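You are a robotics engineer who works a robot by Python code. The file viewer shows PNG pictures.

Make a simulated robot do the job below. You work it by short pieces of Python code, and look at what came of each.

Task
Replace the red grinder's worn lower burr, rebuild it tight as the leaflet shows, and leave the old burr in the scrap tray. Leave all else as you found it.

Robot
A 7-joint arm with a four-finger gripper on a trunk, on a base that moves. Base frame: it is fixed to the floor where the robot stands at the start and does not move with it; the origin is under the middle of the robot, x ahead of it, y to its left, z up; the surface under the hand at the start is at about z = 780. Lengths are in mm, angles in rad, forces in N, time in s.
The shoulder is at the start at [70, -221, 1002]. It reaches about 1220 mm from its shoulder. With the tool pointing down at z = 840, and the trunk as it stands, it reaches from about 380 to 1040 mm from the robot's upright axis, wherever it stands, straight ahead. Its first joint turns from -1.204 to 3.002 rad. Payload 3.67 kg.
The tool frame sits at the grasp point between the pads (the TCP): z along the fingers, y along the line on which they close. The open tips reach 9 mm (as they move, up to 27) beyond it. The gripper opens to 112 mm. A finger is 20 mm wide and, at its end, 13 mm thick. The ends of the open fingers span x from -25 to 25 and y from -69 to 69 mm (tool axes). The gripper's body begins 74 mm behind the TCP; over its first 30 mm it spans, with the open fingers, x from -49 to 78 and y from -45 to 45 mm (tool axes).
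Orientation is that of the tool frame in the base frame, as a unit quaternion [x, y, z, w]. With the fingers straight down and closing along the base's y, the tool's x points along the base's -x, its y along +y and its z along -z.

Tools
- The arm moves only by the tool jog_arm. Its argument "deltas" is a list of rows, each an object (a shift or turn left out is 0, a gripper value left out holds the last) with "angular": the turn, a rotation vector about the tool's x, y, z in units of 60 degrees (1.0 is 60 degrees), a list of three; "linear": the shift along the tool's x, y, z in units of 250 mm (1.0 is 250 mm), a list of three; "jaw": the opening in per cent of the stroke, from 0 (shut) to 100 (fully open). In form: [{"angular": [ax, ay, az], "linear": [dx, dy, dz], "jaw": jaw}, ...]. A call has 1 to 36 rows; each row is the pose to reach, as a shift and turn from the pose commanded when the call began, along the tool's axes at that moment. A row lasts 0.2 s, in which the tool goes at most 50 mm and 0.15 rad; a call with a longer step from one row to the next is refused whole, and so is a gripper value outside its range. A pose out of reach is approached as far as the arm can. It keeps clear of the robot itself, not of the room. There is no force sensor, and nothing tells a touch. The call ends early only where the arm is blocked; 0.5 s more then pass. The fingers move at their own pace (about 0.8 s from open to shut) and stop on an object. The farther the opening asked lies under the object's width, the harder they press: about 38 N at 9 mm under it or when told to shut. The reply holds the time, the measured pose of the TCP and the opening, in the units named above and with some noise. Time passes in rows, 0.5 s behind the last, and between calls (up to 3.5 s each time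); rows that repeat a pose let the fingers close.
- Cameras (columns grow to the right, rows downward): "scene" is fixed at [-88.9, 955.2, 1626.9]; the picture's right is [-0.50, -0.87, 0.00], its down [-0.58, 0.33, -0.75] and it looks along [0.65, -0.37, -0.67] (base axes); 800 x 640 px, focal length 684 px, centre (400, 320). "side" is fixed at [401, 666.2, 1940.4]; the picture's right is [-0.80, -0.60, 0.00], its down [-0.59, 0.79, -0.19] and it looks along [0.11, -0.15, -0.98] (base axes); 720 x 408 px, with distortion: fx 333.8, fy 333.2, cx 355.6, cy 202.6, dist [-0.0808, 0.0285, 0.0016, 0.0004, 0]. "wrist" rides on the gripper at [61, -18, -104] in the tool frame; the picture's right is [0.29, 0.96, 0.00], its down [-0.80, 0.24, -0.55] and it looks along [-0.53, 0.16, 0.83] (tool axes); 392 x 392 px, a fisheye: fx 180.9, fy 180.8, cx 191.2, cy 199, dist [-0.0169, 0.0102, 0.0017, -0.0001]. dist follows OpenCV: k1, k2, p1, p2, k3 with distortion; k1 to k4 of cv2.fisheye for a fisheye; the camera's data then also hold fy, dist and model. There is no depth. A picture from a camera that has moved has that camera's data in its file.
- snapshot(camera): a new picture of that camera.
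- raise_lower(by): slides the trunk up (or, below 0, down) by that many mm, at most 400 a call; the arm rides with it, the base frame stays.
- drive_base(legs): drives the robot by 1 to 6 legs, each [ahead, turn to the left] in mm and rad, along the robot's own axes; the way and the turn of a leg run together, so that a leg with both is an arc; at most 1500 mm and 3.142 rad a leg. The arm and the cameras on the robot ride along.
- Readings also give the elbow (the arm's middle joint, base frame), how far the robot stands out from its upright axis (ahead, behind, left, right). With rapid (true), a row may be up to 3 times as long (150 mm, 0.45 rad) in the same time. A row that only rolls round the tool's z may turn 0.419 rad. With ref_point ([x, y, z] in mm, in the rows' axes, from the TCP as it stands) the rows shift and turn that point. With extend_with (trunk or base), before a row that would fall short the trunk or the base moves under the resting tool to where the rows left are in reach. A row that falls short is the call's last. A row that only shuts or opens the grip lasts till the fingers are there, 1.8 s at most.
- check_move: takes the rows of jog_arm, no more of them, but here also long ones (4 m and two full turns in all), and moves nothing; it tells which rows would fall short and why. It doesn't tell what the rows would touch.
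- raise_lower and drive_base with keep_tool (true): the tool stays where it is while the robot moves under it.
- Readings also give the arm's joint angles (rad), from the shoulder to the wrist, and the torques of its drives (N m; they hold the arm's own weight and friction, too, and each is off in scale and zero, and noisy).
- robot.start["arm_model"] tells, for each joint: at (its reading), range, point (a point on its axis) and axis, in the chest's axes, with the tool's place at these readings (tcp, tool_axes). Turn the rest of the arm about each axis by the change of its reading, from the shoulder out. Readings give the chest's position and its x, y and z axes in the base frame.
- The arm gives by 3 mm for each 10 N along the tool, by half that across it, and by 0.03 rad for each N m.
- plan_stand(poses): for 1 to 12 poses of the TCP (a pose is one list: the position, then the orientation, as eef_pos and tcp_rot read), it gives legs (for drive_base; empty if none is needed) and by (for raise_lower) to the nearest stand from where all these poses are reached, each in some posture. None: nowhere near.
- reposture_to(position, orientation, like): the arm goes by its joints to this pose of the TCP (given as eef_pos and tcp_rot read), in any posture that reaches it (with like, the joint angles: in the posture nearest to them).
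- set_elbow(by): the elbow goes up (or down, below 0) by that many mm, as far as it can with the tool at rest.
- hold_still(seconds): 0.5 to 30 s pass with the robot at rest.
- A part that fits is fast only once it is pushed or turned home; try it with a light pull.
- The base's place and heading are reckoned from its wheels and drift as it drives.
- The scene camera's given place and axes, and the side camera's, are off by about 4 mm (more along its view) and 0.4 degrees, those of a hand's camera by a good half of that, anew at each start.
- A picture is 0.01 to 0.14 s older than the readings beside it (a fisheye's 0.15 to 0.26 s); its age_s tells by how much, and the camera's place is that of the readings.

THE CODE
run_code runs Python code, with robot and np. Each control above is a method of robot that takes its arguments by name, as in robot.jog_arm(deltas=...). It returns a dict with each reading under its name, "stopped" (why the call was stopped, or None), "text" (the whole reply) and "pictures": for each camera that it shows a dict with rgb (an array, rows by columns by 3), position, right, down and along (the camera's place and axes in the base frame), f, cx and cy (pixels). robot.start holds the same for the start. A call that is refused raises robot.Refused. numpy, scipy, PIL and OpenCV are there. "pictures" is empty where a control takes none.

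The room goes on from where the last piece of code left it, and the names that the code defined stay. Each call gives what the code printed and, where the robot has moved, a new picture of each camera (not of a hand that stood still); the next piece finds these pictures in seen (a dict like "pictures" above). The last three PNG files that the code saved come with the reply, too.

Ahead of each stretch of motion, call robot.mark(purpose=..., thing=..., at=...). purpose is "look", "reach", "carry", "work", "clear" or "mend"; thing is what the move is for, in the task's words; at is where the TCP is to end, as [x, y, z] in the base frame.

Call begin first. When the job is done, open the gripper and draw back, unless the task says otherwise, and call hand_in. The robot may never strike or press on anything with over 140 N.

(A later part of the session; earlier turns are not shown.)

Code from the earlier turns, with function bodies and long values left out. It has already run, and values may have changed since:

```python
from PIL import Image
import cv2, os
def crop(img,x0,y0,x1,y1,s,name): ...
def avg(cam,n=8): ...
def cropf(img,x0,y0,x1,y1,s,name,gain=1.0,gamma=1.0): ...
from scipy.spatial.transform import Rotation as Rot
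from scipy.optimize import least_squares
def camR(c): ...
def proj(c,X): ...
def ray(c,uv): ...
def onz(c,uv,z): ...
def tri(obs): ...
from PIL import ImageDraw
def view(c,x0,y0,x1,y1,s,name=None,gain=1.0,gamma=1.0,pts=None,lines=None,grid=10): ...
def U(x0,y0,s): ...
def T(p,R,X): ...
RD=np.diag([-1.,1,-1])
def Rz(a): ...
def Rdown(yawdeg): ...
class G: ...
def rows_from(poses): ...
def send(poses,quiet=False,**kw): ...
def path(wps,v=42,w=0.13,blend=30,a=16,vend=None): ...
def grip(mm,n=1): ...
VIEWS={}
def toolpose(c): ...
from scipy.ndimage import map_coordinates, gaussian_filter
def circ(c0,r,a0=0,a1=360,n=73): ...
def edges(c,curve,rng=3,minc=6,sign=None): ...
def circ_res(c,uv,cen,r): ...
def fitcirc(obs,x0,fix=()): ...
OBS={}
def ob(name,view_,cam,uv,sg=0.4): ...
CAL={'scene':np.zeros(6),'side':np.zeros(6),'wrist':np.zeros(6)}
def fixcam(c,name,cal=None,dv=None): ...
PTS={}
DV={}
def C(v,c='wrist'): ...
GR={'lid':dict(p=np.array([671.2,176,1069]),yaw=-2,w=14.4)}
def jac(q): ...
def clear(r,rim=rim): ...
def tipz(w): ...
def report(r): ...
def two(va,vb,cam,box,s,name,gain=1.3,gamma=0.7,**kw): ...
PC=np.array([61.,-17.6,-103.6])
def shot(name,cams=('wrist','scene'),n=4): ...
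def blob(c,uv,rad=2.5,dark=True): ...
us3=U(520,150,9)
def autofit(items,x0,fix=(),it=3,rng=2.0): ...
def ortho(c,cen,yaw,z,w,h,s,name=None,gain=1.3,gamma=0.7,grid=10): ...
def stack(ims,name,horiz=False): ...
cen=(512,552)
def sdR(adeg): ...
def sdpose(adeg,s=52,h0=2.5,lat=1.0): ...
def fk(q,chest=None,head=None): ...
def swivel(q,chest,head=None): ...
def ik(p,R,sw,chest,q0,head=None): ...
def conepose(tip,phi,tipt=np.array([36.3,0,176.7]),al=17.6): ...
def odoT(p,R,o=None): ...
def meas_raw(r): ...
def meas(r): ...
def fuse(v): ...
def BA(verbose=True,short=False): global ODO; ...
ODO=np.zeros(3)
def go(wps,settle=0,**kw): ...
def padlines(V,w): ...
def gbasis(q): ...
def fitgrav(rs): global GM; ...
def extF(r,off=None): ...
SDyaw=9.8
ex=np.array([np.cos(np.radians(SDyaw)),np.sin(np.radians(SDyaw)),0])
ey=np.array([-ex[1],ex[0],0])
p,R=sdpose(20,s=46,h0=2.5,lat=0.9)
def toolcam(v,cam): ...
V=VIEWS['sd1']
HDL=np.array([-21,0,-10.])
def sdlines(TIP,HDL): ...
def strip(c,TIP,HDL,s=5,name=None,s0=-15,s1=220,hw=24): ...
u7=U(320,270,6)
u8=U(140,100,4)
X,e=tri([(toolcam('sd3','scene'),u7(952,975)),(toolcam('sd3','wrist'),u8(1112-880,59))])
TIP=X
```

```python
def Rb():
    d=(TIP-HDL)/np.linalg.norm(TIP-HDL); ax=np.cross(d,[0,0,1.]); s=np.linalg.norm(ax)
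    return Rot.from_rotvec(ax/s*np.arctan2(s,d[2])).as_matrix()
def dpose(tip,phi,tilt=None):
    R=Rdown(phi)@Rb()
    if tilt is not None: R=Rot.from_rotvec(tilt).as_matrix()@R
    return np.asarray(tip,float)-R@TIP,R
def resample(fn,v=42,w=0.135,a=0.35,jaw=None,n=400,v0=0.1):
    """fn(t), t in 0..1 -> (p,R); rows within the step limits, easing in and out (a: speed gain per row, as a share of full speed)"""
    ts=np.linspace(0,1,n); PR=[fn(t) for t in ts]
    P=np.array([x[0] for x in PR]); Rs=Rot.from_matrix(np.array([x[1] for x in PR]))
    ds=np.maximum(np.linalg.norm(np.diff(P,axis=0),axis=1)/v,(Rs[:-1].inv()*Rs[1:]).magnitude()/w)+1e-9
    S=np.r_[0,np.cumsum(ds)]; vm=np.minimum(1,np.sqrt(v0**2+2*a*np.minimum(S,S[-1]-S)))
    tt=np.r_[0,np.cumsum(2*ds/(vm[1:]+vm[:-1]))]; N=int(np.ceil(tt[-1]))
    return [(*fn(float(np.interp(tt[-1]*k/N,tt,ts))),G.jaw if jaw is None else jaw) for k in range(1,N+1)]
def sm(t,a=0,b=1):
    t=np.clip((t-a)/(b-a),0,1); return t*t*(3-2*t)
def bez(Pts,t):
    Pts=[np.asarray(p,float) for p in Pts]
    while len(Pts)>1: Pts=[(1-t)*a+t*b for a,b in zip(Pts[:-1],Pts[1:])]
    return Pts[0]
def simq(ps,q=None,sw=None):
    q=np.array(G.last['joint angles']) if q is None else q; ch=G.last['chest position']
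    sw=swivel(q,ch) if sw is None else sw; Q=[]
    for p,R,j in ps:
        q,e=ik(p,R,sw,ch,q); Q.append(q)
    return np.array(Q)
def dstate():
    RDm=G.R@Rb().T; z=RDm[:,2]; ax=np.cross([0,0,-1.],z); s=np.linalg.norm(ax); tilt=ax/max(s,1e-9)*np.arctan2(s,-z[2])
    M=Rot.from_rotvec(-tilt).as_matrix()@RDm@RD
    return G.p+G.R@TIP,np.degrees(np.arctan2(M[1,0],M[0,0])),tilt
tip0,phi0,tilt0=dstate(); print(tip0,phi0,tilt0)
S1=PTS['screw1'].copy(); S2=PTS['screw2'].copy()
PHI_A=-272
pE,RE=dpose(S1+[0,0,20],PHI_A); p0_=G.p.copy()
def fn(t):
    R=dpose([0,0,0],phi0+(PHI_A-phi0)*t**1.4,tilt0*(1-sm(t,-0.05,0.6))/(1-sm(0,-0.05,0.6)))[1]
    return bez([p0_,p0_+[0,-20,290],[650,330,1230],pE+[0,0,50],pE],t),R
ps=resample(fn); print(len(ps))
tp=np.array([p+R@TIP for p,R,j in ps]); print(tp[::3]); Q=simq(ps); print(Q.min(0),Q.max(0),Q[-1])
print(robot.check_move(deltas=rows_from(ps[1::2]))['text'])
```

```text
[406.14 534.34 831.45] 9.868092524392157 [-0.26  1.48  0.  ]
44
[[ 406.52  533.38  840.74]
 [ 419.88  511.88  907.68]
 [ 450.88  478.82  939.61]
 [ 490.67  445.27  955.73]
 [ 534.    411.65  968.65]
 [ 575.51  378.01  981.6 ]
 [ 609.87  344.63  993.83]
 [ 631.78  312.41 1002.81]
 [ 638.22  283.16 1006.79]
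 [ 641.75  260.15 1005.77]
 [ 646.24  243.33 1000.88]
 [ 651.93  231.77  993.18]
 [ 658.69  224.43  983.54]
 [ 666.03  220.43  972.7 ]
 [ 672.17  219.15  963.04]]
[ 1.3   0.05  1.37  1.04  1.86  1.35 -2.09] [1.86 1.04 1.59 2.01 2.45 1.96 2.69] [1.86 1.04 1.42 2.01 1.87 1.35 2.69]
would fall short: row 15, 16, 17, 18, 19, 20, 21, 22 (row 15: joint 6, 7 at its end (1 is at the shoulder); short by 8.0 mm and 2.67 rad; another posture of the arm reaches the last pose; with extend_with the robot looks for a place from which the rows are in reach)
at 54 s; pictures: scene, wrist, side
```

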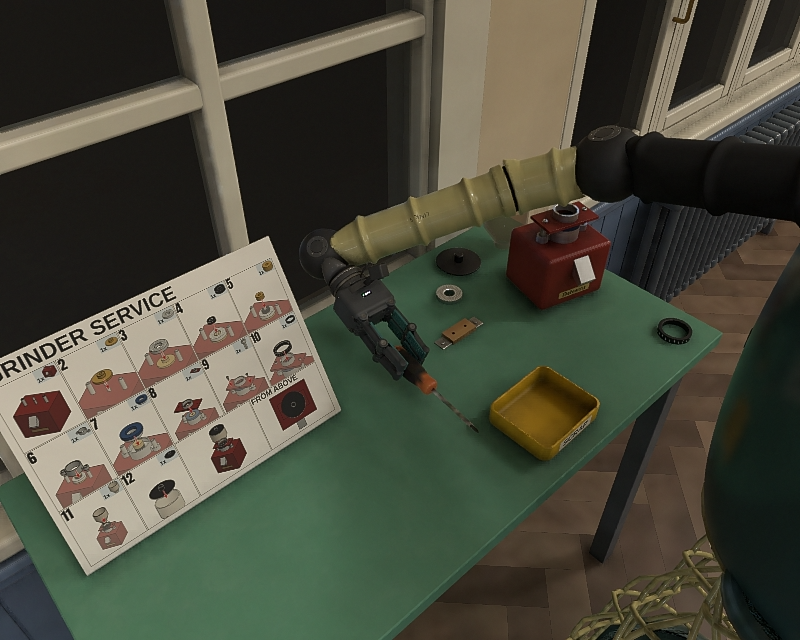

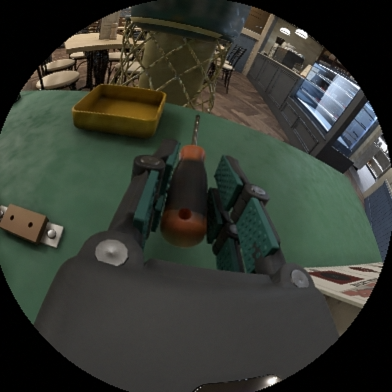

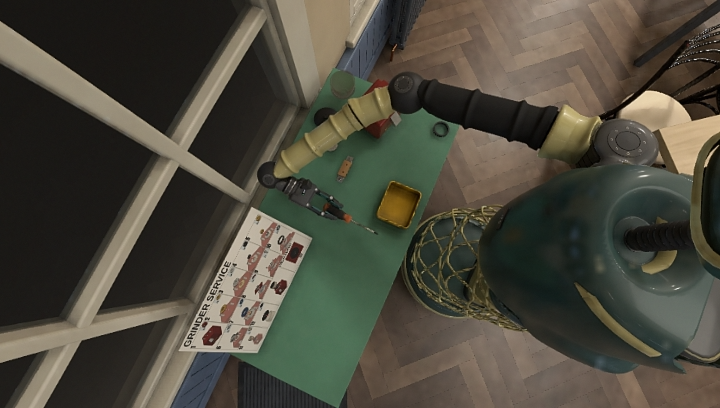

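```python
def rows_from(poses):
    rows=[]; prev=np.zeros(3)
    for p,R,j in poses:
        rv=Rot.from_matrix(G.R.T@R).as_rotvec(); n=np.linalg.norm(rv)
        if n>1e-6:
            cand=[rv*(1+k*2*np.pi/n) for k in (-1,0,1)]; rv=min(cand,key=lambda c:np.linalg.norm(c-prev))
        prev=rv
        rows.append({'linear':(G.R.T@(np.asarray(p)-G.p)/250).tolist(),'angular':(rv/(np.pi/3)).tolist(),'jaw':float(np.clip(j,0,100))})
    return rows
print(robot.check_move(deltas=rows_from(ps[1::2]))['text'])
A_=np.array([r['angular'] for r in rows_from(ps[:36])])*np.pi/3; print(np.linalg.norm(np.diff(A_,axis=0),axis=1))
```

```text
every row is in reach
[0.05 0.1  0.13 0.13 0.13 0.13 0.13 0.13 0.13 0.13 0.13 0.13 0.13 0.14 0.14 0.14 0.14 0.14 0.14 0.15 0.15 0.15 0.16 0.16 0.16 0.16 0.17 0.17 0.17 0.18 0.18
 0.19 0.19 0.2  0.21]
at 54 s; pictures: scene, wrist, side
```

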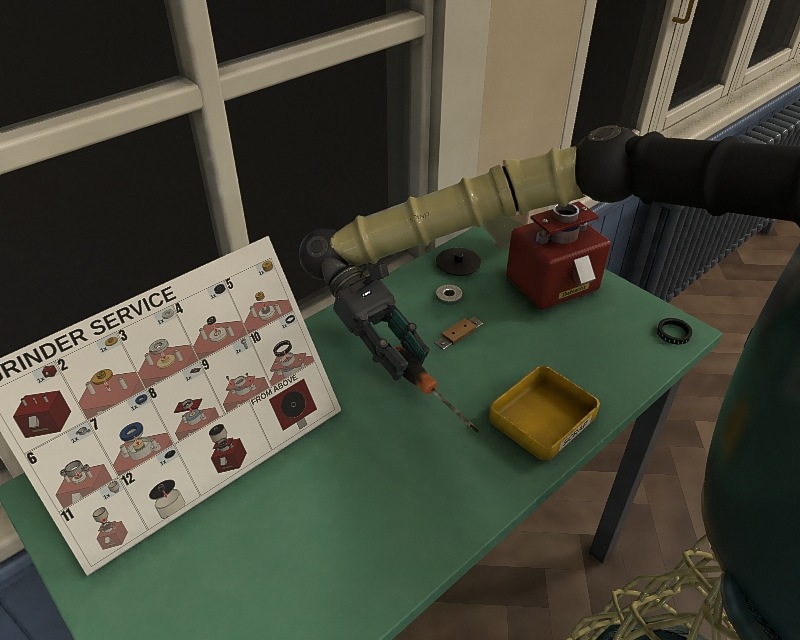

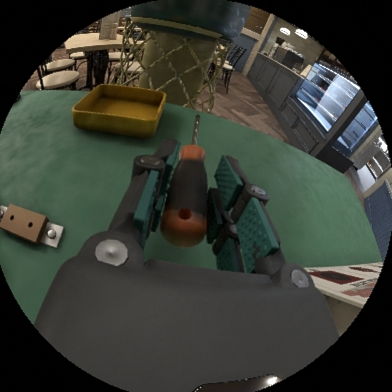

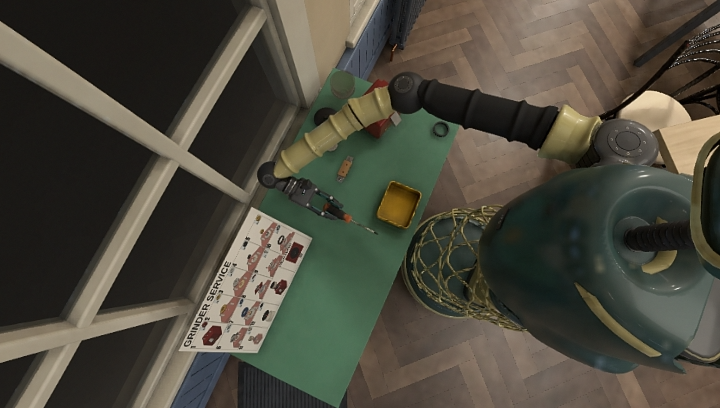

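```python
def send(poses,quiet=False,lim=0.149,**kw):
    r=None; poses=list(poses)
    while poses:
        n=min(36,len(poses)) if len(poses)<=36 else int(np.ceil(len(poses)/np.ceil(len(poses)/36)))
        rows=rows_from(poses[:n]); A_=np.array([[0,0,0]]+[x['angular'] for x in rows])*np.pi/3
        bad=np.where(np.linalg.norm(np.diff(A_,axis=0),axis=1)>lim)[0]
        if len(bad) and bad[0]>0: n=bad[0]
        ch=poses[:n]; poses=poses[n:]
        r=robot.jog_arm(deltas=rows[:n],**kw)
        G.p,G.R,G.jaw=np.array(ch[-1][0],float),np.array(ch[-1][1]),ch[-1][2]
        G.last=r; G.log.append(dict(p=G.p.copy(),R=G.R.copy(),jaw=G.jaw,r=r))
        if not quiet or r['stopped']: report(r)
        if r['stopped'] or 'short' in r['text']:
            print('STOPPED:',r['text']); raise RuntimeError('stopped')
    return r
G.cp=TIP.copy()
robot.mark(purpose='carry',thing='screwdriver to the left screw',at=pE.tolist())
send(ps+[ps[-1]])
V=shot('s1a',('wrist','scene','side'),8)
def tipview(v,target,name='a.png',s=12,hw=22):
    V=VIEWS[v]; tp=T(V['pt'],V['Rt'],TIP); ims=[]
    for cam in('wrist','scene'):
        c=C(v,cam); u=proj(c,(tp+target)/2)[0].astype(int)
        ims.append(view(c,u[0]-hw,u[1]-hw,u[0]+hw,u[1]+hw,s,None,1.4,0.7,pts=[tp,target],grid=5))
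    stack(ims,name,True); print('tip by readings',tp)
tipview('s1a',S1,s=14)
view(C('s1a'),110,50,280,220,6,'b.png',1.3,0.7,pts=[PTS[k] for k in PTS])
```

```text
t 58.5 stop None cmd [ 639.08  340.88 1175.85] err [-0.3   1.71 -0.45] rot [-0.  2. -0.] w 33.8 F [-0.4  0.1 -1.6] t7 0.05 
    q [2.288, 0.415, 0.925, 1.841, 2.189, 1.473, -0.058] elbow [485.2, -12.5, 1557.8] chestz 1252.7
t 63.6 stop None cmd [ 672.17  201.77 1138.04] err [ 0.11  0.76 -0.94] rot [ 7. -1.  3.] w 33.8 F [-0.1  0.4 -2.7] t7 0.08 
    q [2.602, 0.635, 0.377, 2.014, 2.491, 0.775, 2.25] elbow [365.8, -141.4, 1598.9] chestz 1250.5
tip by readings [673.49 221.38 960.94]
at 64 s; pictures: scene, wrist, side, a.png, b.png
```

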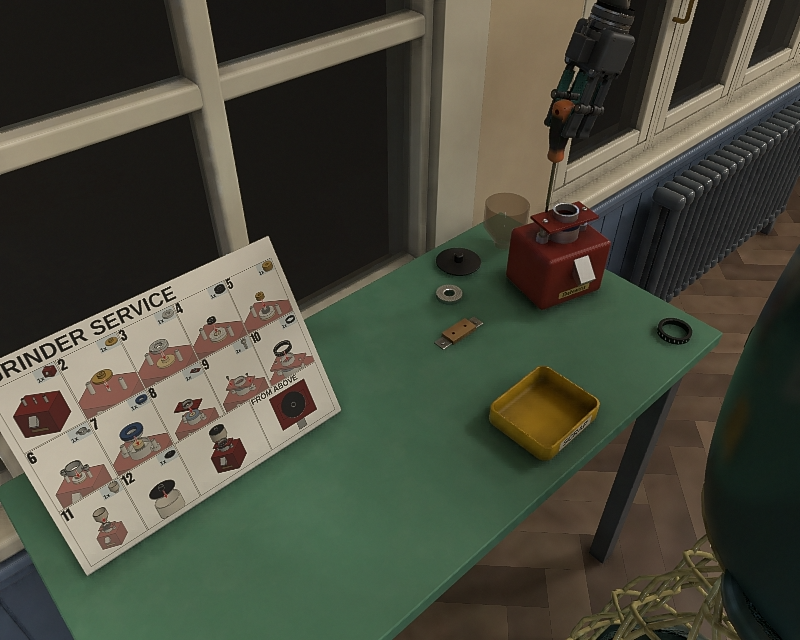

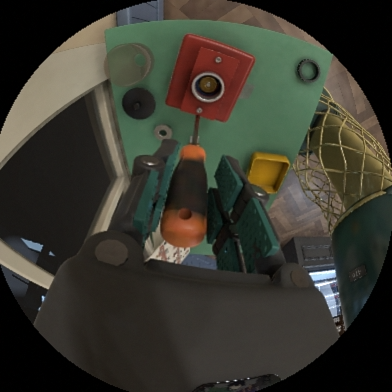

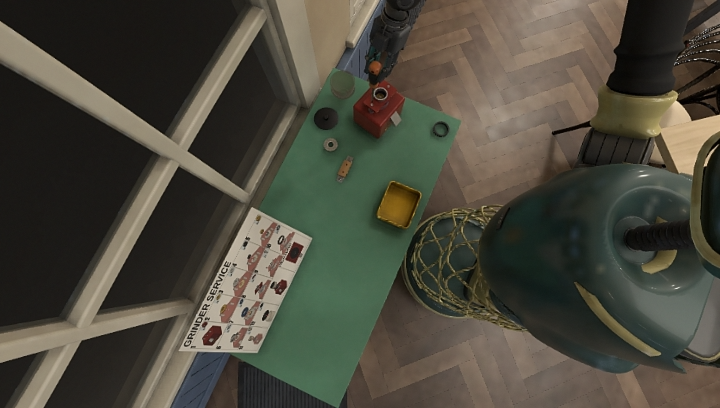

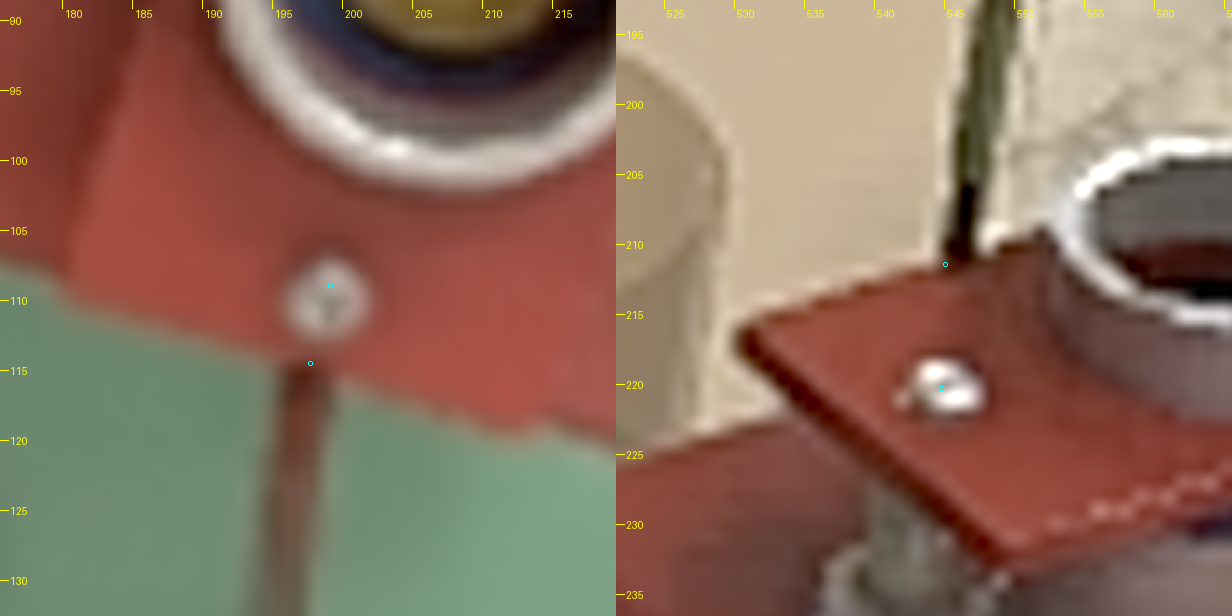

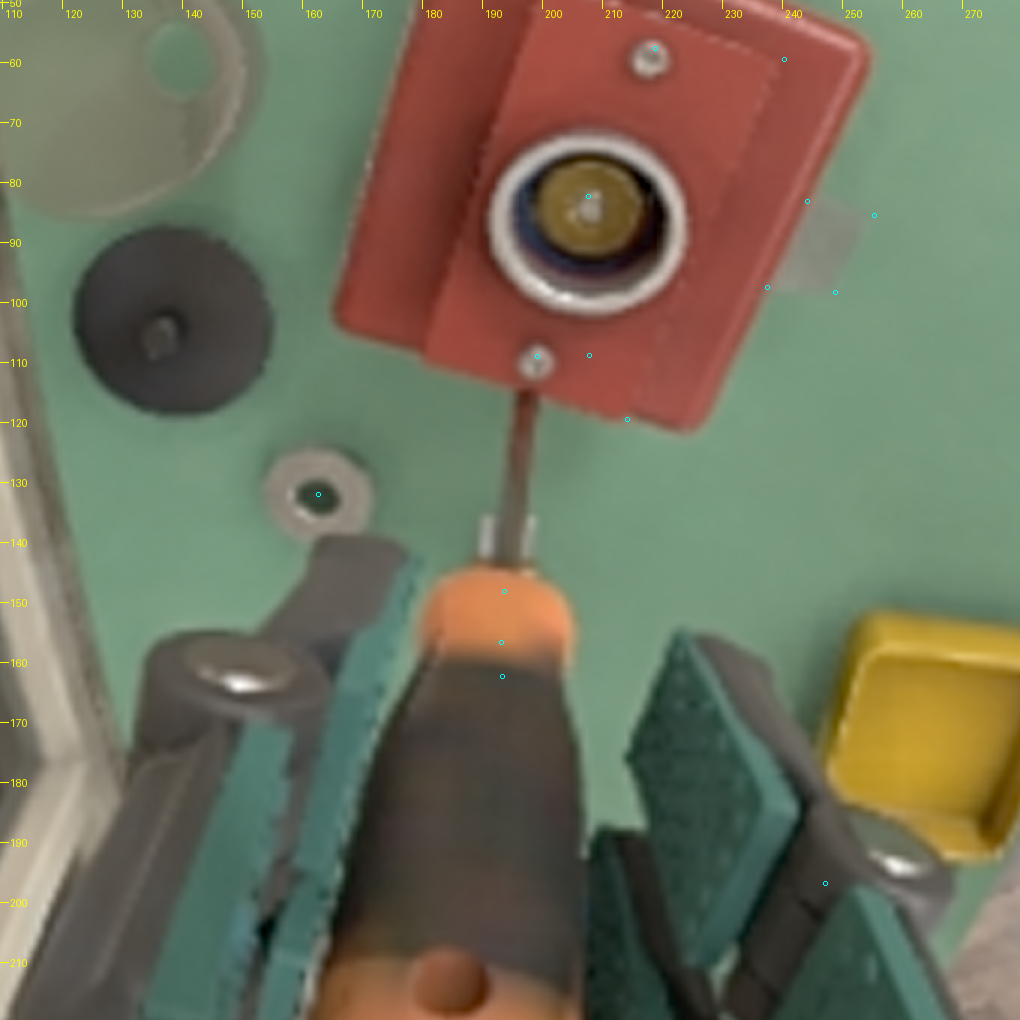

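```python
def grayblob(c,uv,rad):
    """centre of a grey blob on red, by the lack of red tint"""
    im=np.asarray(c['rgb'],float); s=(im[...,0]-im[...,1])/(im[...,0]+im[...,1]+10); uv=np.array(uv,float)
    for it in range(6):
        yy,xx=np.mgrid[int(uv[1])-9:int(uv[1])+11,int(uv[0])-9:int(uv[0])+11]; a=s[yy,xx]; d=np.hypot(xx-uv[0],yy-uv[1])
        bg=np.median(a[(d>rad+0.5)&(d<rad+2)]); fg=np.median(a[d<rad*0.5]); w=np.clip((bg-a)/(bg-fg)*1.4-0.25,0,1)*np.clip(rad+1.5-d,0,1)
        uv=np.array([(w*xx).sum(),(w*yy).sum()])/w.sum()
    return uv,np.sqrt(w.sum()/np.pi)
for k in('screw1','screw2'):
    g=proj(C('s1a'),PTS[k])[0]; b,rr=grayblob(C('s1a'),g,3.2); print(k,b,b-g,rr); ob(k,'s1a','wrist',b,.25)
    g=proj(C('hop3','scene'),PTS[k])[0]; b,rr=grayblob(C('ring3','scene'),g,2.6); print(k,'scene',b,b-g,rr)
    for kk in [x for x in OBS[k] if x[1]=='scene']: OBS[k].pop(kk)
    ob(k,'ring3','scene',b,.3)
g=proj(C('ring0'),PTS['screw1'])[0]; b,rr=grayblob(C('ring0'),g,4.8); print(b-g,rr); ob('screw1','ring0','wrist',b,.25)
u9=U(110,50,6)
ob('spindle','s1a','wrist',u9(588,207),.5); ob('burr','s1a','wrist',u9(319,496),.5); ob('spoutBR','s1a','wrist',u9(868,221),.7); ob('spoutBL','s1a','wrist',u9(832,297),.7)
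BA(short=['screw1','screw2','h1','h2','tip','spindle'])
S1=PTS['screw1'].copy(); S2=PTS['screw2'].copy()
def tipw(v):
    V=VIEWS[v]; p,R=V['pt'],V['Rt']
    if v in DV: cp=p+R@PC+DV[v][:3]; R=Rot.from_rotvec(DV[v][3:]*1e-3).as_matrix()@R; p=cp-R@PC
    return p+R@TIP
print('tip',tipw('s1a'),'cmd tip',G.p+G.R@TIP,DV['s1a'])
stack([strip(toolcam('s1a',c),TIP,HDL) for c in('wrist','scene','side')],'a.png')
```

```text
screw1 [198.85 110.  ] [-0.3   1.04] 2.8959369379866144
screw1 scene [544.93 220.29] [0.16 0.02] 2.3419667095425187
screw2 [217.83  59.4 ] [-0.98  1.66] 2.9932774338962456
screw2 scene [585.14 206.64] [ 0.61 -1.27] 2.9394333633295306
[ 0.39 -0.08] 4.825944242722037
scene [-0.62  0.37  5.95 -2.8   0.09 -6.32] +- [2.18 2.29 2.56 1.96 1.82 2.01]
side [-0.75 -0.04 -1.22  0.18  0.75 -0.45] +- [2.57 2.63 3.4  2.31 2.28 2.73]
wrist [-1.42 -0.95  0.16  0.28 -0.01 -0.54] +- [0.31 0.36 0.64 2.   1.85 1.65]
ODO [-0.15  0.24  0.17] +- [0.83 0.78 3.14]
screw1 [672.22 219.03 942.75] +- [0.46 0.4  0.74]
h1 [645.83 395.64 790.31] +- [0.71 0.7  0.76]
h2 [639.57 424.77 790.53] +- [0.74 0.72 0.77]
tip [408.94 534.1  787.37] +- [1.27 1.08 1.13]
screw2 [668.03 130.48 945.43] +- [0.58 0.5  0.95]
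spindle [670.46 174.74 932.6 ] +- [0.8  0.51 2.26]
   ('screw1', 's1a', 'wrist', array([-1.38,  0.92]))
   ('h1', 'sd0', 'wrist', array([0.66, 1.17]))
   ('h2', 'sd0', 'wrist', array([0.84, 0.95]))
   ('screw2', 's1a', 'wrist', array([-1.25,  0.75]))
   ('spindle', 's1a', 'wrist', array([-1.25,  0.67]))
tip [672.34 219.38 961.11] cmd tip [671.56 217.23 961.99] [ 0.04 -0.1   0.18 -0.05 -0.1  -0.17]
at 64 s; pictures: a.png
```

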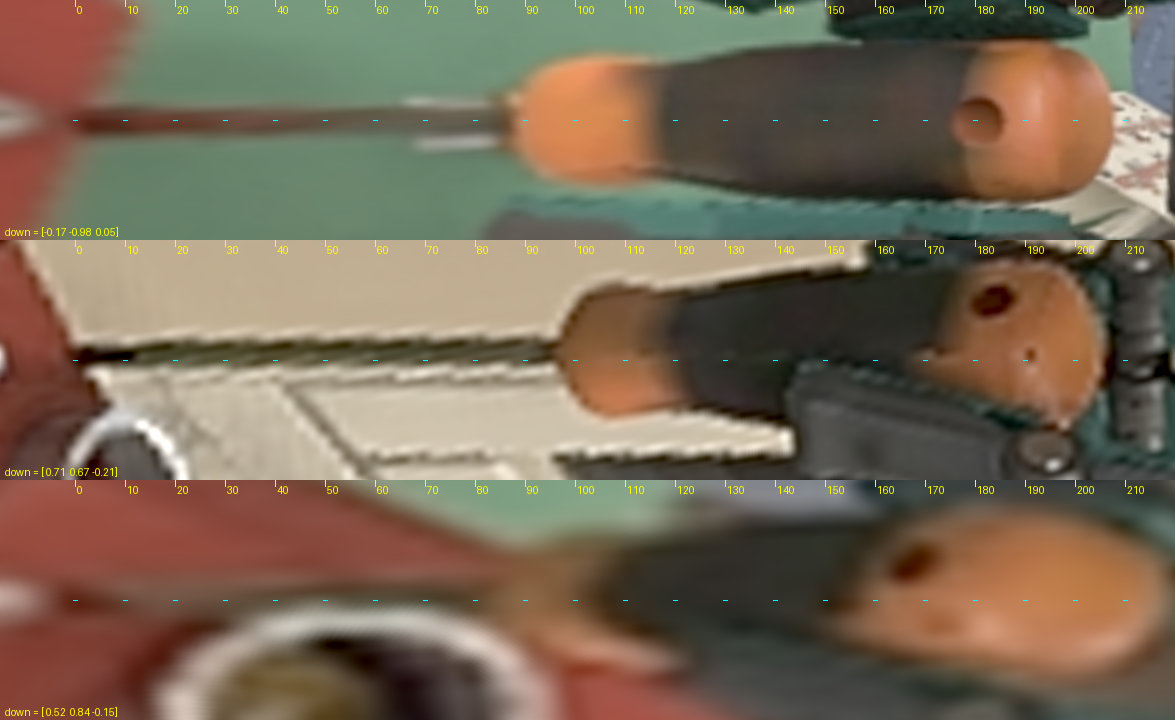

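```python
ob('screw2','ring3','scene',us3(581,524),.4)
import inspect
def BAres():
    for k in OBS:
        if k not in PTS: continue
        for (v,c),(uv,sg) in OBS[k].items():
            e=proj(C(v,c),PTS[k])[0]-uv
            if np.abs(e/sg).max()>2: print('  ',k,v,c,e)
def BA2(short=('screw1','screw2','h1','h2','spindle')):
    BA(False); print({k:v for k,v in CAL.items()},'ODO',ODO); [print(k,PTS[k]) for k in short]; BAres()
BA2()
S1=PTS['screw1'].copy(); S2=PTS['screw2'].copy()
def shaftoff(c,tip,d,ss,ref=None):
    """lateral offsets (mm) of the dark shaft from the line tip - s*d, across the view"""
    v=tip-d*40-c['position']; n=np.cross(d,v); n/=np.linalg.norm(n); b=np.arange(-7,7.01,0.25); out=[]
    img=np.asarray(c['rgb'],float)
    for s in ss:
        pr=0
        for o in np.arange(-4,4.1,1):
            uv=proj(c,tip-(s+o)*d+b[:,None]*n); pr=pr+np.stack([map_coordinates(img[...,k],[uv[:,1],uv[:,0]],order=1) for k in range(3)],1)/9
        bg=pr[:3].mean(0)+(pr[-3:].mean(0)-pr[:3].mean(0))*np.linspace(0,1,len(b))[:,None]
        w=np.clip((bg-pr).mean(1),0,None); w=np.clip(w-0.3*w.max(),0,None); out.append((w*b).sum()/w.sum())
    return np.array(out),n
tp=tipw('s1a'); print('tip',tp,'screw',S1)
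dW=VIEWS['s1a']['Rt']@(TIP-HDL)/np.linalg.norm(TIP-HDL); print(dW)
print(shaftoff(C('s1a','scene'),tp,dW,[8,20,35,50,65,80,88]))
print(shaftoff(C('s1a','scene'),S1+[0,0,18],np.array([0,0,-1.]),[8,20,35,50,65,80,88]))
print(shaftoff(C('s1a','wrist'),tp,dW,[12,20,35,50]))
```

```text
{'scene': array([-0.74,  0.34,  5.75, -2.74,  0.13, -5.93]), 'side': array([-0.77, -0.04, -1.17,  0.19,  0.72, -0.36]), 'wrist': array([-1.46, -1.02,  0.26, -0.03,  0.33, -0.44])} ODO [0.21 0.14 1.9 ]
screw1 [672.31 219.07 942.68]
screw2 [668.62 130.72 942.72]
h1 [645.88 395.71 790.35]
h2 [639.62 424.83 790.6 ]
spindle [670.82 174.9  931.68]
tip [672.8  219.36 961.11] screw [672.31 219.07 942.68]
[ 0.    0.01 -1.  ]
(array([-0.56, -1.14, -0.98, -1.4 , -1.13, -1.2 , -1.17]), array([-0.7 , -0.72, -0.01]))
(array([-1.07, -1.56, -1.34, -1.65, -1.25, -1.29, -1.19]), array([-0.7 , -0.72, -0.  ]))
(array([0.4 , 0.45, 0.59, 0.19]), array([0.99, 0.15, 0.  ]))
at 64 s; pictures: none, as the robot has not moved
```

```python
TIP=TIP+VIEWS['s1a']['Rt'].T@np.array([0.45,0.4,0]); HDL=HDL+VIEWS['s1a']['Rt'].T@np.array([0.45,0.4,0])*0.5; G.cp=TIP.copy(); print(TIP)
def wrist_off(v,target,key=None,rad=3.2):
    """offset tip - target (world), from the screw's place in the wrist picture"""
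    c=C(v); g=proj(c,target)[0]; b,rr=grayblob(c,g,rad); X=onz(c,b,target[2])[0]
    return tipw(v)-X,b,rr
robot.mark(purpose='reach',thing='left screw',at=(G.p+[-0.95,-0.7,-15]).tolist())
go([(G.p+[-0.95,-0.7,-14.5],None,None)],v=8,settle=1)
V=shot('s1b',n=8); tipview('s1b',S1,s=18,hw=16)
print(shaftoff(C('s1b','scene'),S1+[0,0,3],np.array([0,0,-1.]),[25,35,50,65,80]))
```

```text
[ 32.26  -0.72 173.98]
t 64.7 stop None cmd [ 670.45  199.21 1123.54] err [ 0.85  0.97 -0.74] rot [ 7. -1.  3.] w 33.8 F [-0.1  0.1 -2.3] t7 0.07 
    q [2.585, 0.632, 0.37, 2.021, 2.478, 0.75, 2.25] elbow [374.2, -141.6, 1595.7] chestz 1250.5
tip by readings [672.11 219.42 946.86]
(array([-0.78, -0.63, -0.85, -0.87, -0.74]), array([-0.7 , -0.72, -0.  ]))
at 65 s; pictures: scene, wrist, side, a.png
```

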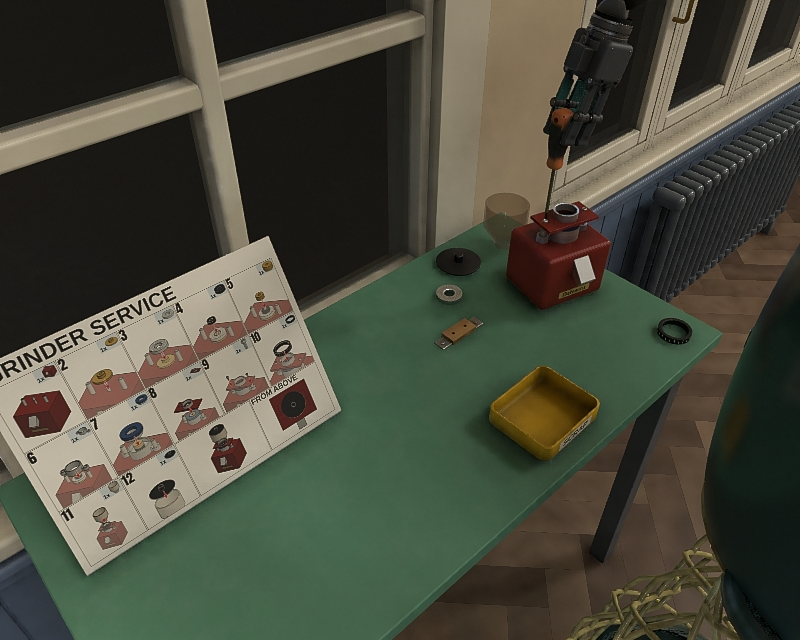

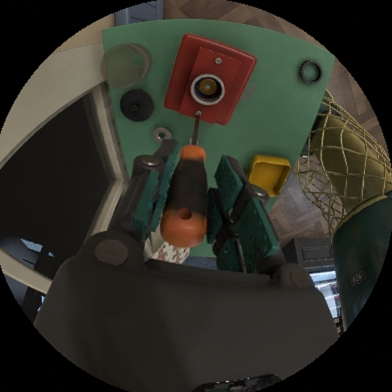

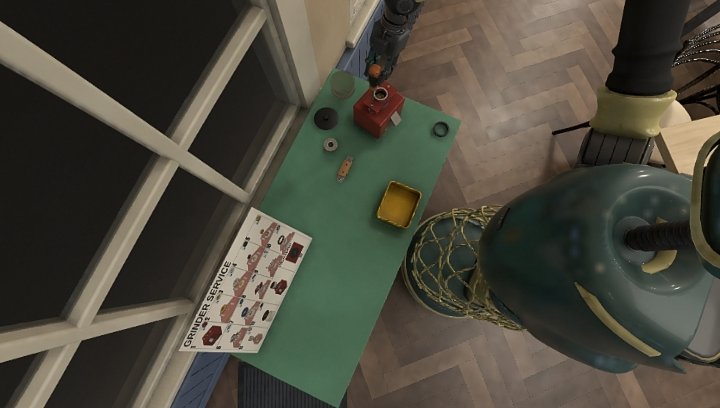

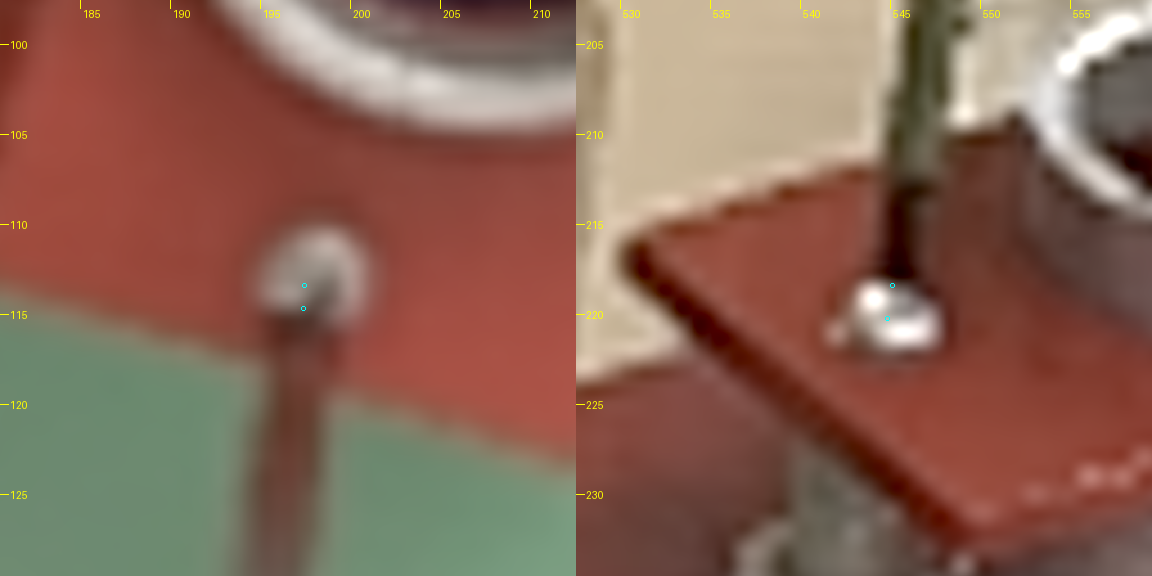

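```python
def tipnow():
    p,R=meas(G.last); return p+R@TIP
robot.mark(purpose='work',thing='left screw',at=(G.p+[-0.6,-0.4,-8.5]).tolist())
go([(G.p+[-0.6,-0.4,-2.5],None,None),(G.p+[-0.6,-0.4,-8.5],None,None)],v=3,blend=0.5,settle=1)
V=shot('s1c',n=8); tipview('s1c',S1,s=18,hw=16)
def handleshift(va,vb):
    a=VIEWS[va]['wrist']['rgb'].astype(np.float32); b=VIEWS[vb]['wrist']['rgb'].astype(np.float32); out=[]
    for (x0,y0,x1,y1) in((181,142,204,164),(172,204,198,226)):
        ta=(a[y0:y1,x0:x1,0]-a[y0:y1,x0:x1,1]); tb=(b[...,0]-b[...,1])
        def f(d):
            yy,xx=np.mgrid[y0:y1,x0:x1]; s=map_coordinates(tb,[yy+d[1],xx+d[0]],order=1)
            return ((s-s.mean())/s.std()-(ta-ta.mean())/ta.std()).ravel()
        out.append(least_squares(f,[0.05,0.05],diff_step=None,x_scale=1).x)
    return np.array(out).ravel()
print(handleshift('s1b','s1c'))
```

```text
t 65.5 stop None cmd [ 669.85  198.81 1115.04] err [1.76 0.57 3.66] rot [  8. -11.   2.] w 33.8 F [ 1.4 -0.2  7.3] t7 0.15 
    q [2.583, 0.632, 0.363, 2.028, 2.47, 0.731, 2.255] elbow [375.1, -140.0, 1593.7] chestz 1250.8
tip by readings [674.36 219.24 942.49]
[ 0.   -0.07  0.02  0.12]
at 66 s; pictures: scene, wrist, side, a.png
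```

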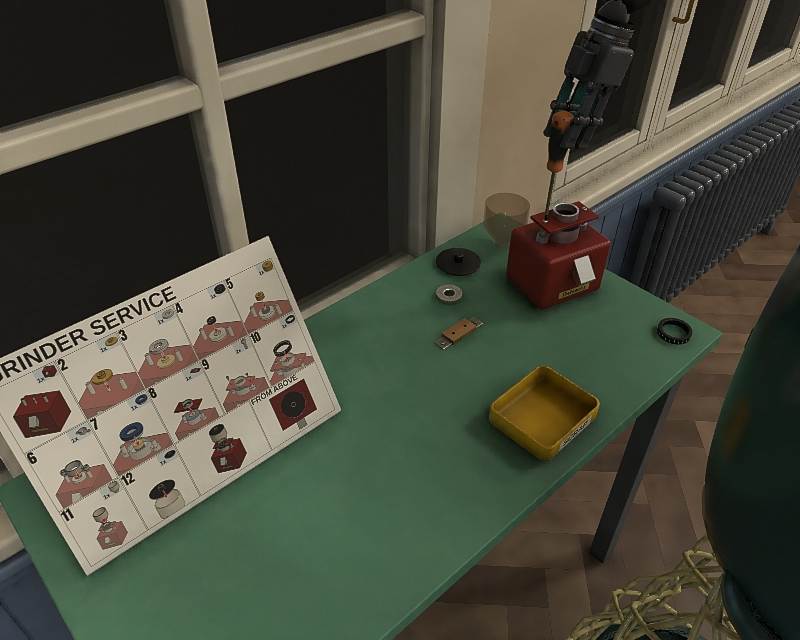

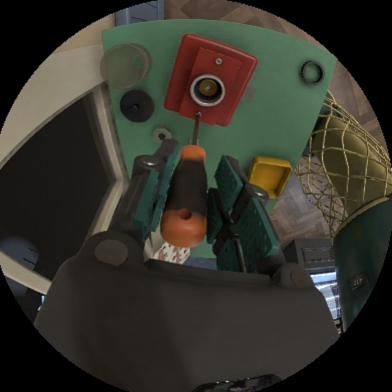

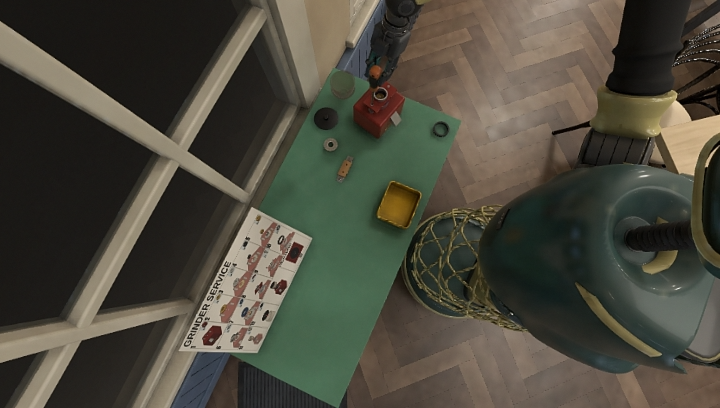

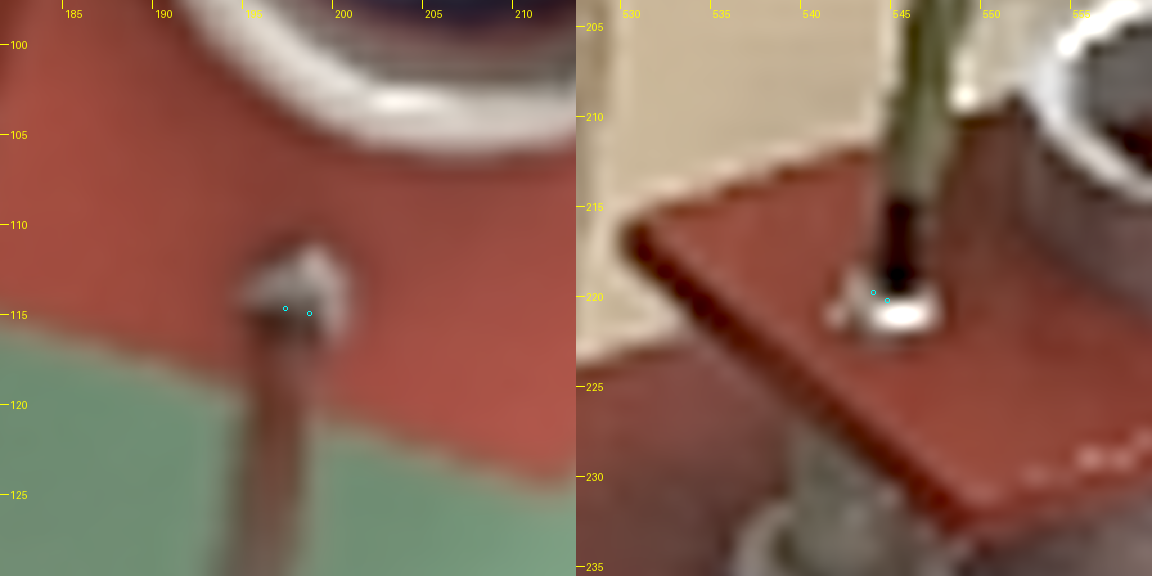

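```python
G.phi=PHI_A
def ctip(): return G.p+G.R@TIP
def turn_rows(dphi,dtip=(0,0,0),w=0.14,a=0.5):
    t0=ctip(); R0=G.R.copy(); dtip=np.asarray(dtip,float)
    def fn(t):
        R=Rz(np.radians(dphi*t))@R0
        return t0+dtip*t-R@TIP,R
    return resample(fn,w=w,a=a,n=60,v0=0.25)
def wrench(r):
    """force at the tip and twist about the vertical, from the joint torques"""
    q=r['joint angles']; d=(np.array(r['joint torques'])-GM[12:19])/(1+GM[5:12])-gbasis(q)@GM[:5]
    p,R,P,A=fk(q); X=p+R@G.cp
    J=np.array([np.r_[-np.cross(A[k],(X-P[k])/1000),-A[k][2]] for k in range(7)]); Wt=1/np.array([.6,.4,.4,.25,.08,.07,.05])
    return np.linalg.lstsq(J*Wt[:,None],d*Wt,rcond=None)[0]
def report(r):
    p,R=meas(r); e=Rot.from_matrix(R@G.R.T).as_rotvec(); W_=wrench(r)
    print('t',r['time_s'],r['stopped'] or '','cmd',G.p+G.R@G.cp,'meas',p+R@G.cp,'rot',(e*1000).round(0),'w',r['gripper_width'],'F',W_[:3].round(1),'Mz',W_[3].round(2),'\n      q',r['joint angles'],'elbow',r['elbow'],r['chest position'][2])
def turn(dphi,dtip=(0,0,0),settle=0,**kw):
    ps=turn_rows(dphi,dtip,**kw); r=send(ps+[ps[-1]]*settle); G.phi+=dphi; return r
report(G.last)
robot.mark(purpose='work',thing='unscrew the left screw',at=turn_rows(90)[-1][0].tolist())
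turn(90,(0.5,0.2,0.5),settle=1)
V=shot('s1d',n=8); tipview('s1d',S1,s=18,hw=16); print(handleshift('s1b','s1d'))
```

```text
t 65.5  cmd [670.96 216.55 938.99] meas [674.55 218.57 942.82] rot [  8. -11.   2.] w 33.8 F [ 1.4 -0.2  7.5] Mz 0.02 
      q [2.583, 0.632, 0.363, 2.028, 2.47, 0.731, 2.255] elbow [375.1, -140.0, 1593.7] 1250.8
t 68.5  cmd [671.46 216.75 939.49] meas [673.73 218.92 942.54] rot [ 8. -1. -2.] w 33.8 F [0.6 0.4 6.7] Mz -0.04 
      q [2.274, 0.653, 0.744, 1.792, 2.313, 1.323, 0.899] elbow [463.5, -129.4, 1504.8] 1250.6
tip by readings [673.   219.56 941.56]
[ 0.2   0.37  0.15 -0.  ]
at 68 s; pictures: scene, wrist, side, a.png
```

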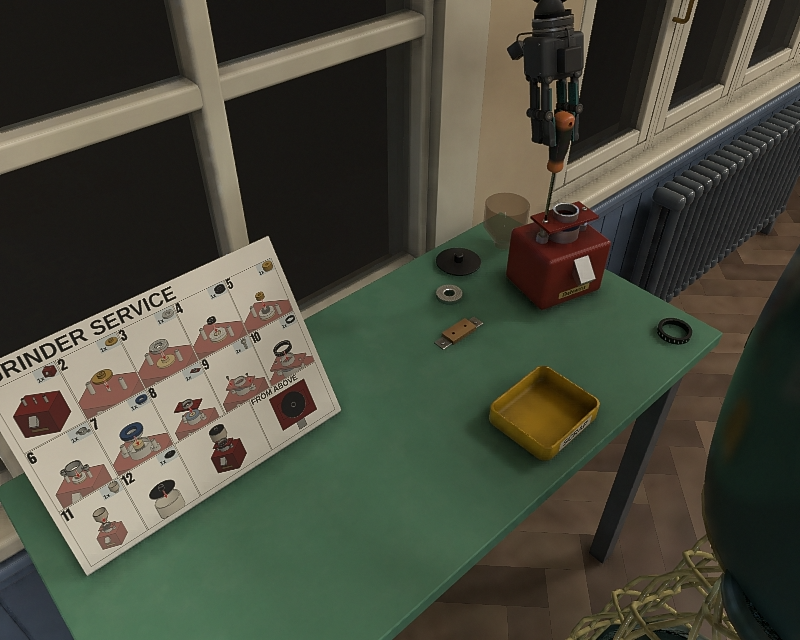

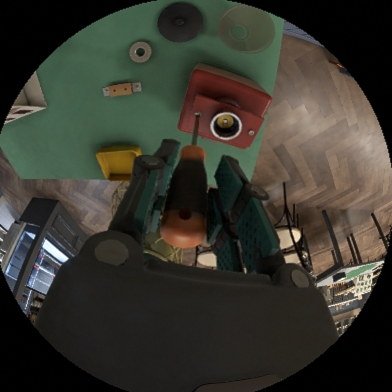

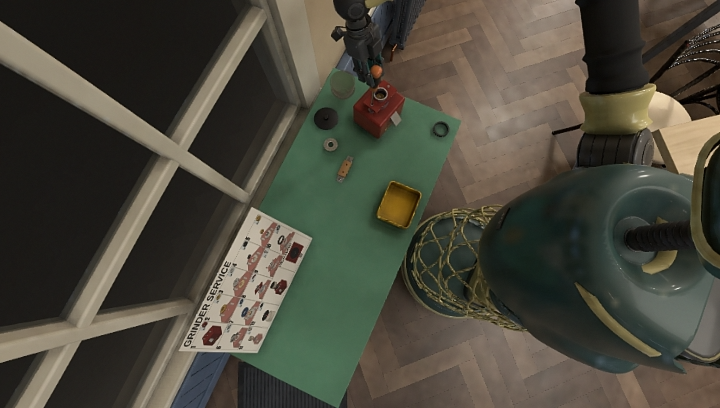

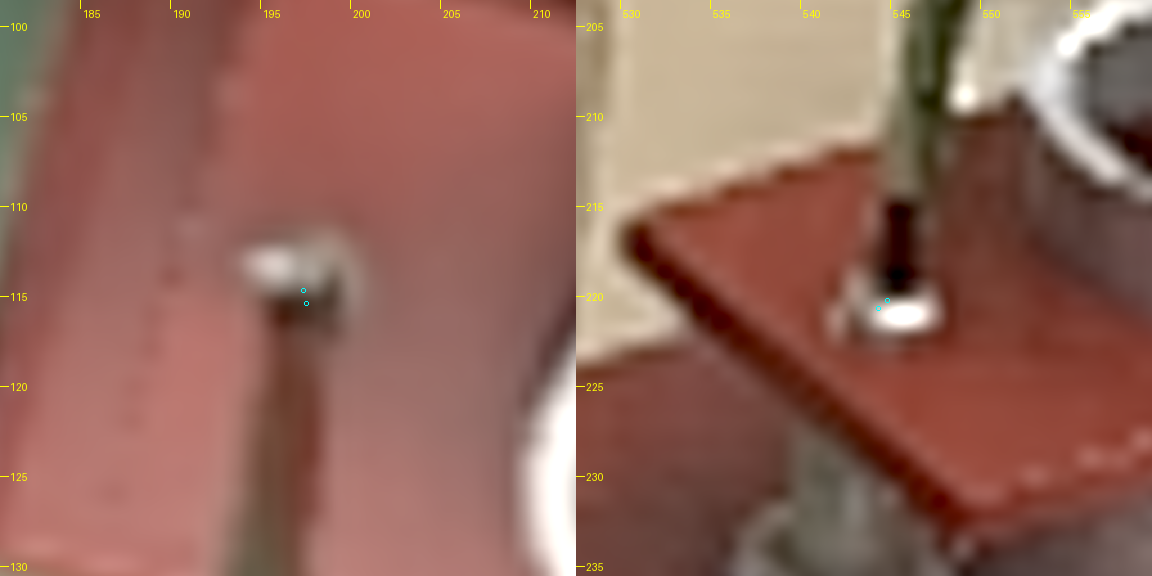

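```python
ps=turn_rows(230,(0,0.5,0.3)); print(len(ps),robot.check_move(deltas=rows_from(ps))['text'])
robot.mark(purpose='work',thing='unscrew the left screw',at=ps[-1][0].tolist())
turn(230,(0,0.5,0.3),settle=1)
V=shot('s1e',n=8); print(handleshift('s1b','s1e'))
stack([view(C(v,'scene'),535,205,556,230,14,None,1.4,0.7,grid=5) for v in('s1a','s1c','s1d','s1e')],'a.png',True)
stack([view(C(v),187,103,208,128,14,None,1.4,0.7,grid=5) for v in('s1a','s1c','s1d','s1e')],'b.png',True)
```

```text
30 every row is in reach
t 74.8  cmd [671.46 217.25 939.79] meas [674.   218.44 941.37] rot [10. -6. -3.] w 33.8 F [0.  0.1 5.4] Mz 0.13 
      q [2.175, 1.005, 1.021, 2.145, 1.719, 1.11, -2.772] elbow [400.4, -264.6, 1411.3] 1251.5
[-0.49 -0.36  0.8  -0.28]
at 75 s; pictures: scene, wrist, side, a.png, b.png
```

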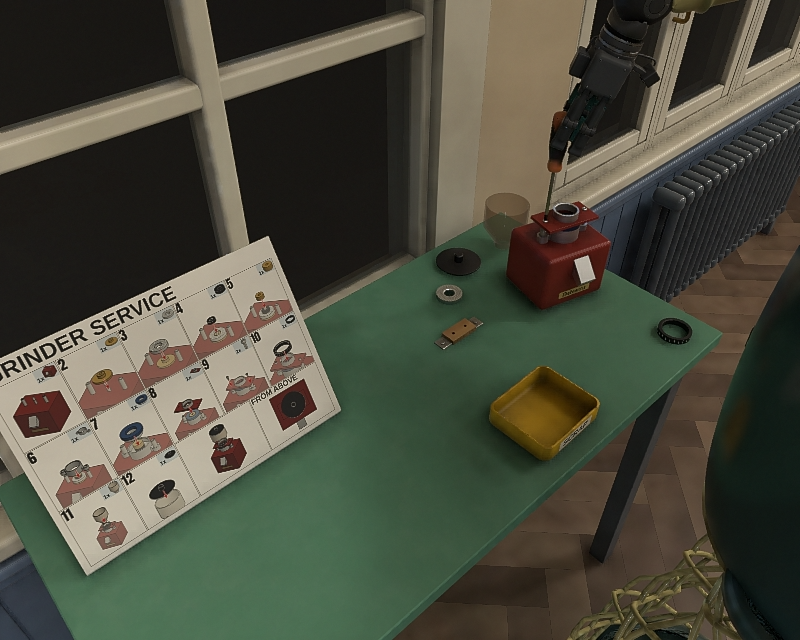

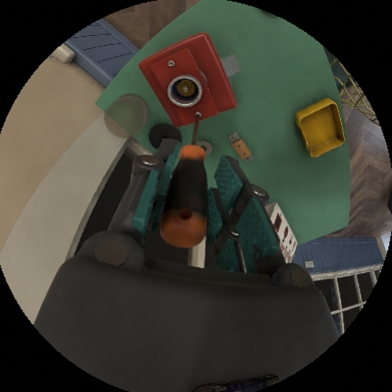

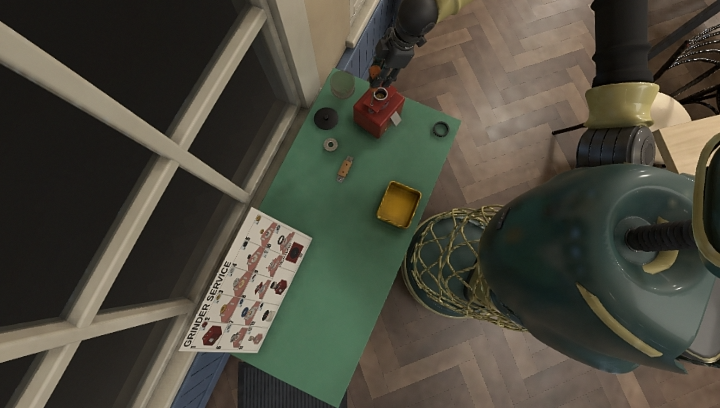

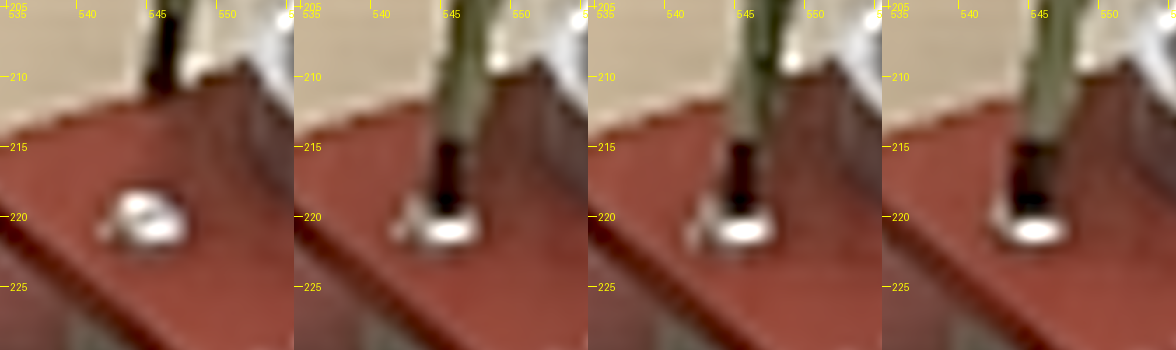

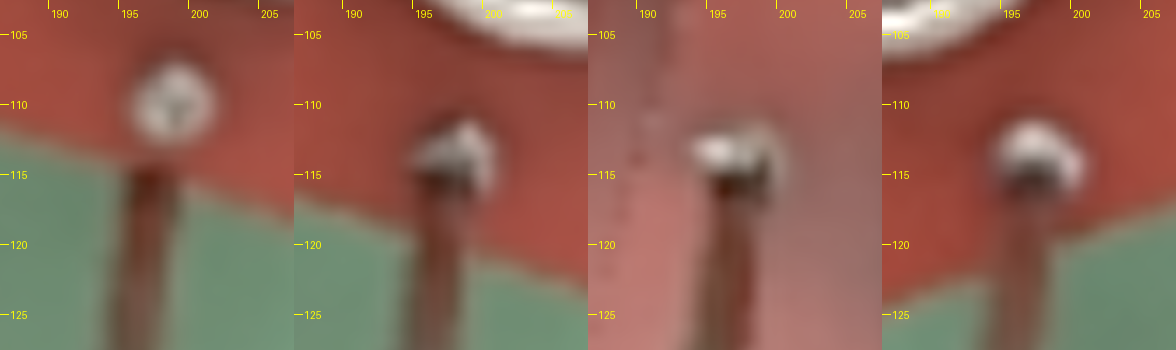

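```python
def hl(v,uv=(545.2,221.0)):
    im=VIEWS[v]['scene']['rgb'].astype(float)[...,2]; x0,y0=int(uv[0])-2,int(uv[1])-1
    w=np.clip(im[y0:y0+4,x0:x0+5]-60,0,None); yy,xx=np.mgrid[y0:y0+4,x0:x0+5]; return np.array([(w*xx).sum(),(w*yy).sum()])/w.sum()
for v in('s1a','s1b','s1c','s1d','s1e'):
    print(v,hl(v)); 
for v in('s1c','s1d','s1e'): print(VIEWS[v]['scene']['rgb'][212:225,545,1].round(0))
def rewind_rows(dphi,lift,end,w=0.14,dxy=(0,0)):
    t0=ctip(); R0=G.R.copy(); L=abs(np.radians(dphi))/w
    up=[(G.p+[0,0,lift*f],G.R.copy(),G.jaw) for f in(0.55,)]
    def fn(t):
        R=Rz(np.radians(dphi*t))@R0
        z=lift*(0.55+0.45*sm(t,0,1.0/L))+(end-lift)*sm(t,1-3/L,1)
        return t0+[dxy[0]*t,dxy[1]*t,z]-R@TIP,R
    return up+resample(fn,w=w,a=0.5,n=100,v0=0.25)
ps=rewind_rows(-320,14,14,dxy=(-0.3,-0.4))
robot.mark(purpose='work',thing='wind the wrist back for the next stroke on the left screw',at=ps[-1][0].tolist())
send(ps+[ps[-1]]); G.phi-=320
V=shot('s1f',n=8)
stack([view(C(v,'scene'),535,205,556,230,20,None,1.4,0.7,grid=5) for v in('s1a','s1b','s1f')],'a.png',True)
stack([view(C(v),187,103,208,128,20,None,1.4,0.7,grid=5) for v in('s1a','s1b','s1f')],'b.png',True)
print(hl('s1f'))
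```

```text
s1a [545.59 220.64]
s1b [545.6  220.68]
s1c [545.53 220.95]
s1d [545.6  220.96]
s1e [545.39 220.96]
[ 28.  33.  28.   2.   2.   2.   0.   0.  40. 205.  63.  30.  29.]
[ 54.  52.  46.   3.   3.   2.   1.   0.  40. 211.  68.  36.  31.]
[ 34.  44.  37.   0.   3.   3.   1.   0.  46. 232.  53.  29.  30.]
t 79.8  cmd [671.31 217.05 953.79] meas [670.75 217.87 951.58] rot [ 0.  5. -0.] w 33.8 F [-0.1 -0.3 -1.7] Mz 0.04 
      q [2.246, 0.595, 0.862, 1.873, 2.03, 1.459, -0.061] elbow [478.6, -97.2, 1511.8] 1250.6
t 84.5  cmd [671.16 216.85 953.79] meas [673.1  215.53 950.78] rot [ 1. -4.  4.] w 33.8 F [ 0.1 -0.5 -2. ] Mz -0.12 
      q [2.594, 0.635, 0.372, 2.021, 2.475, 0.763, 2.255] elbow [370.6, -142.5, 1597.5] 1250.5
[545.28 220.84]
at 85 s; pictures: scene, wrist, side, a.png, b.png
```

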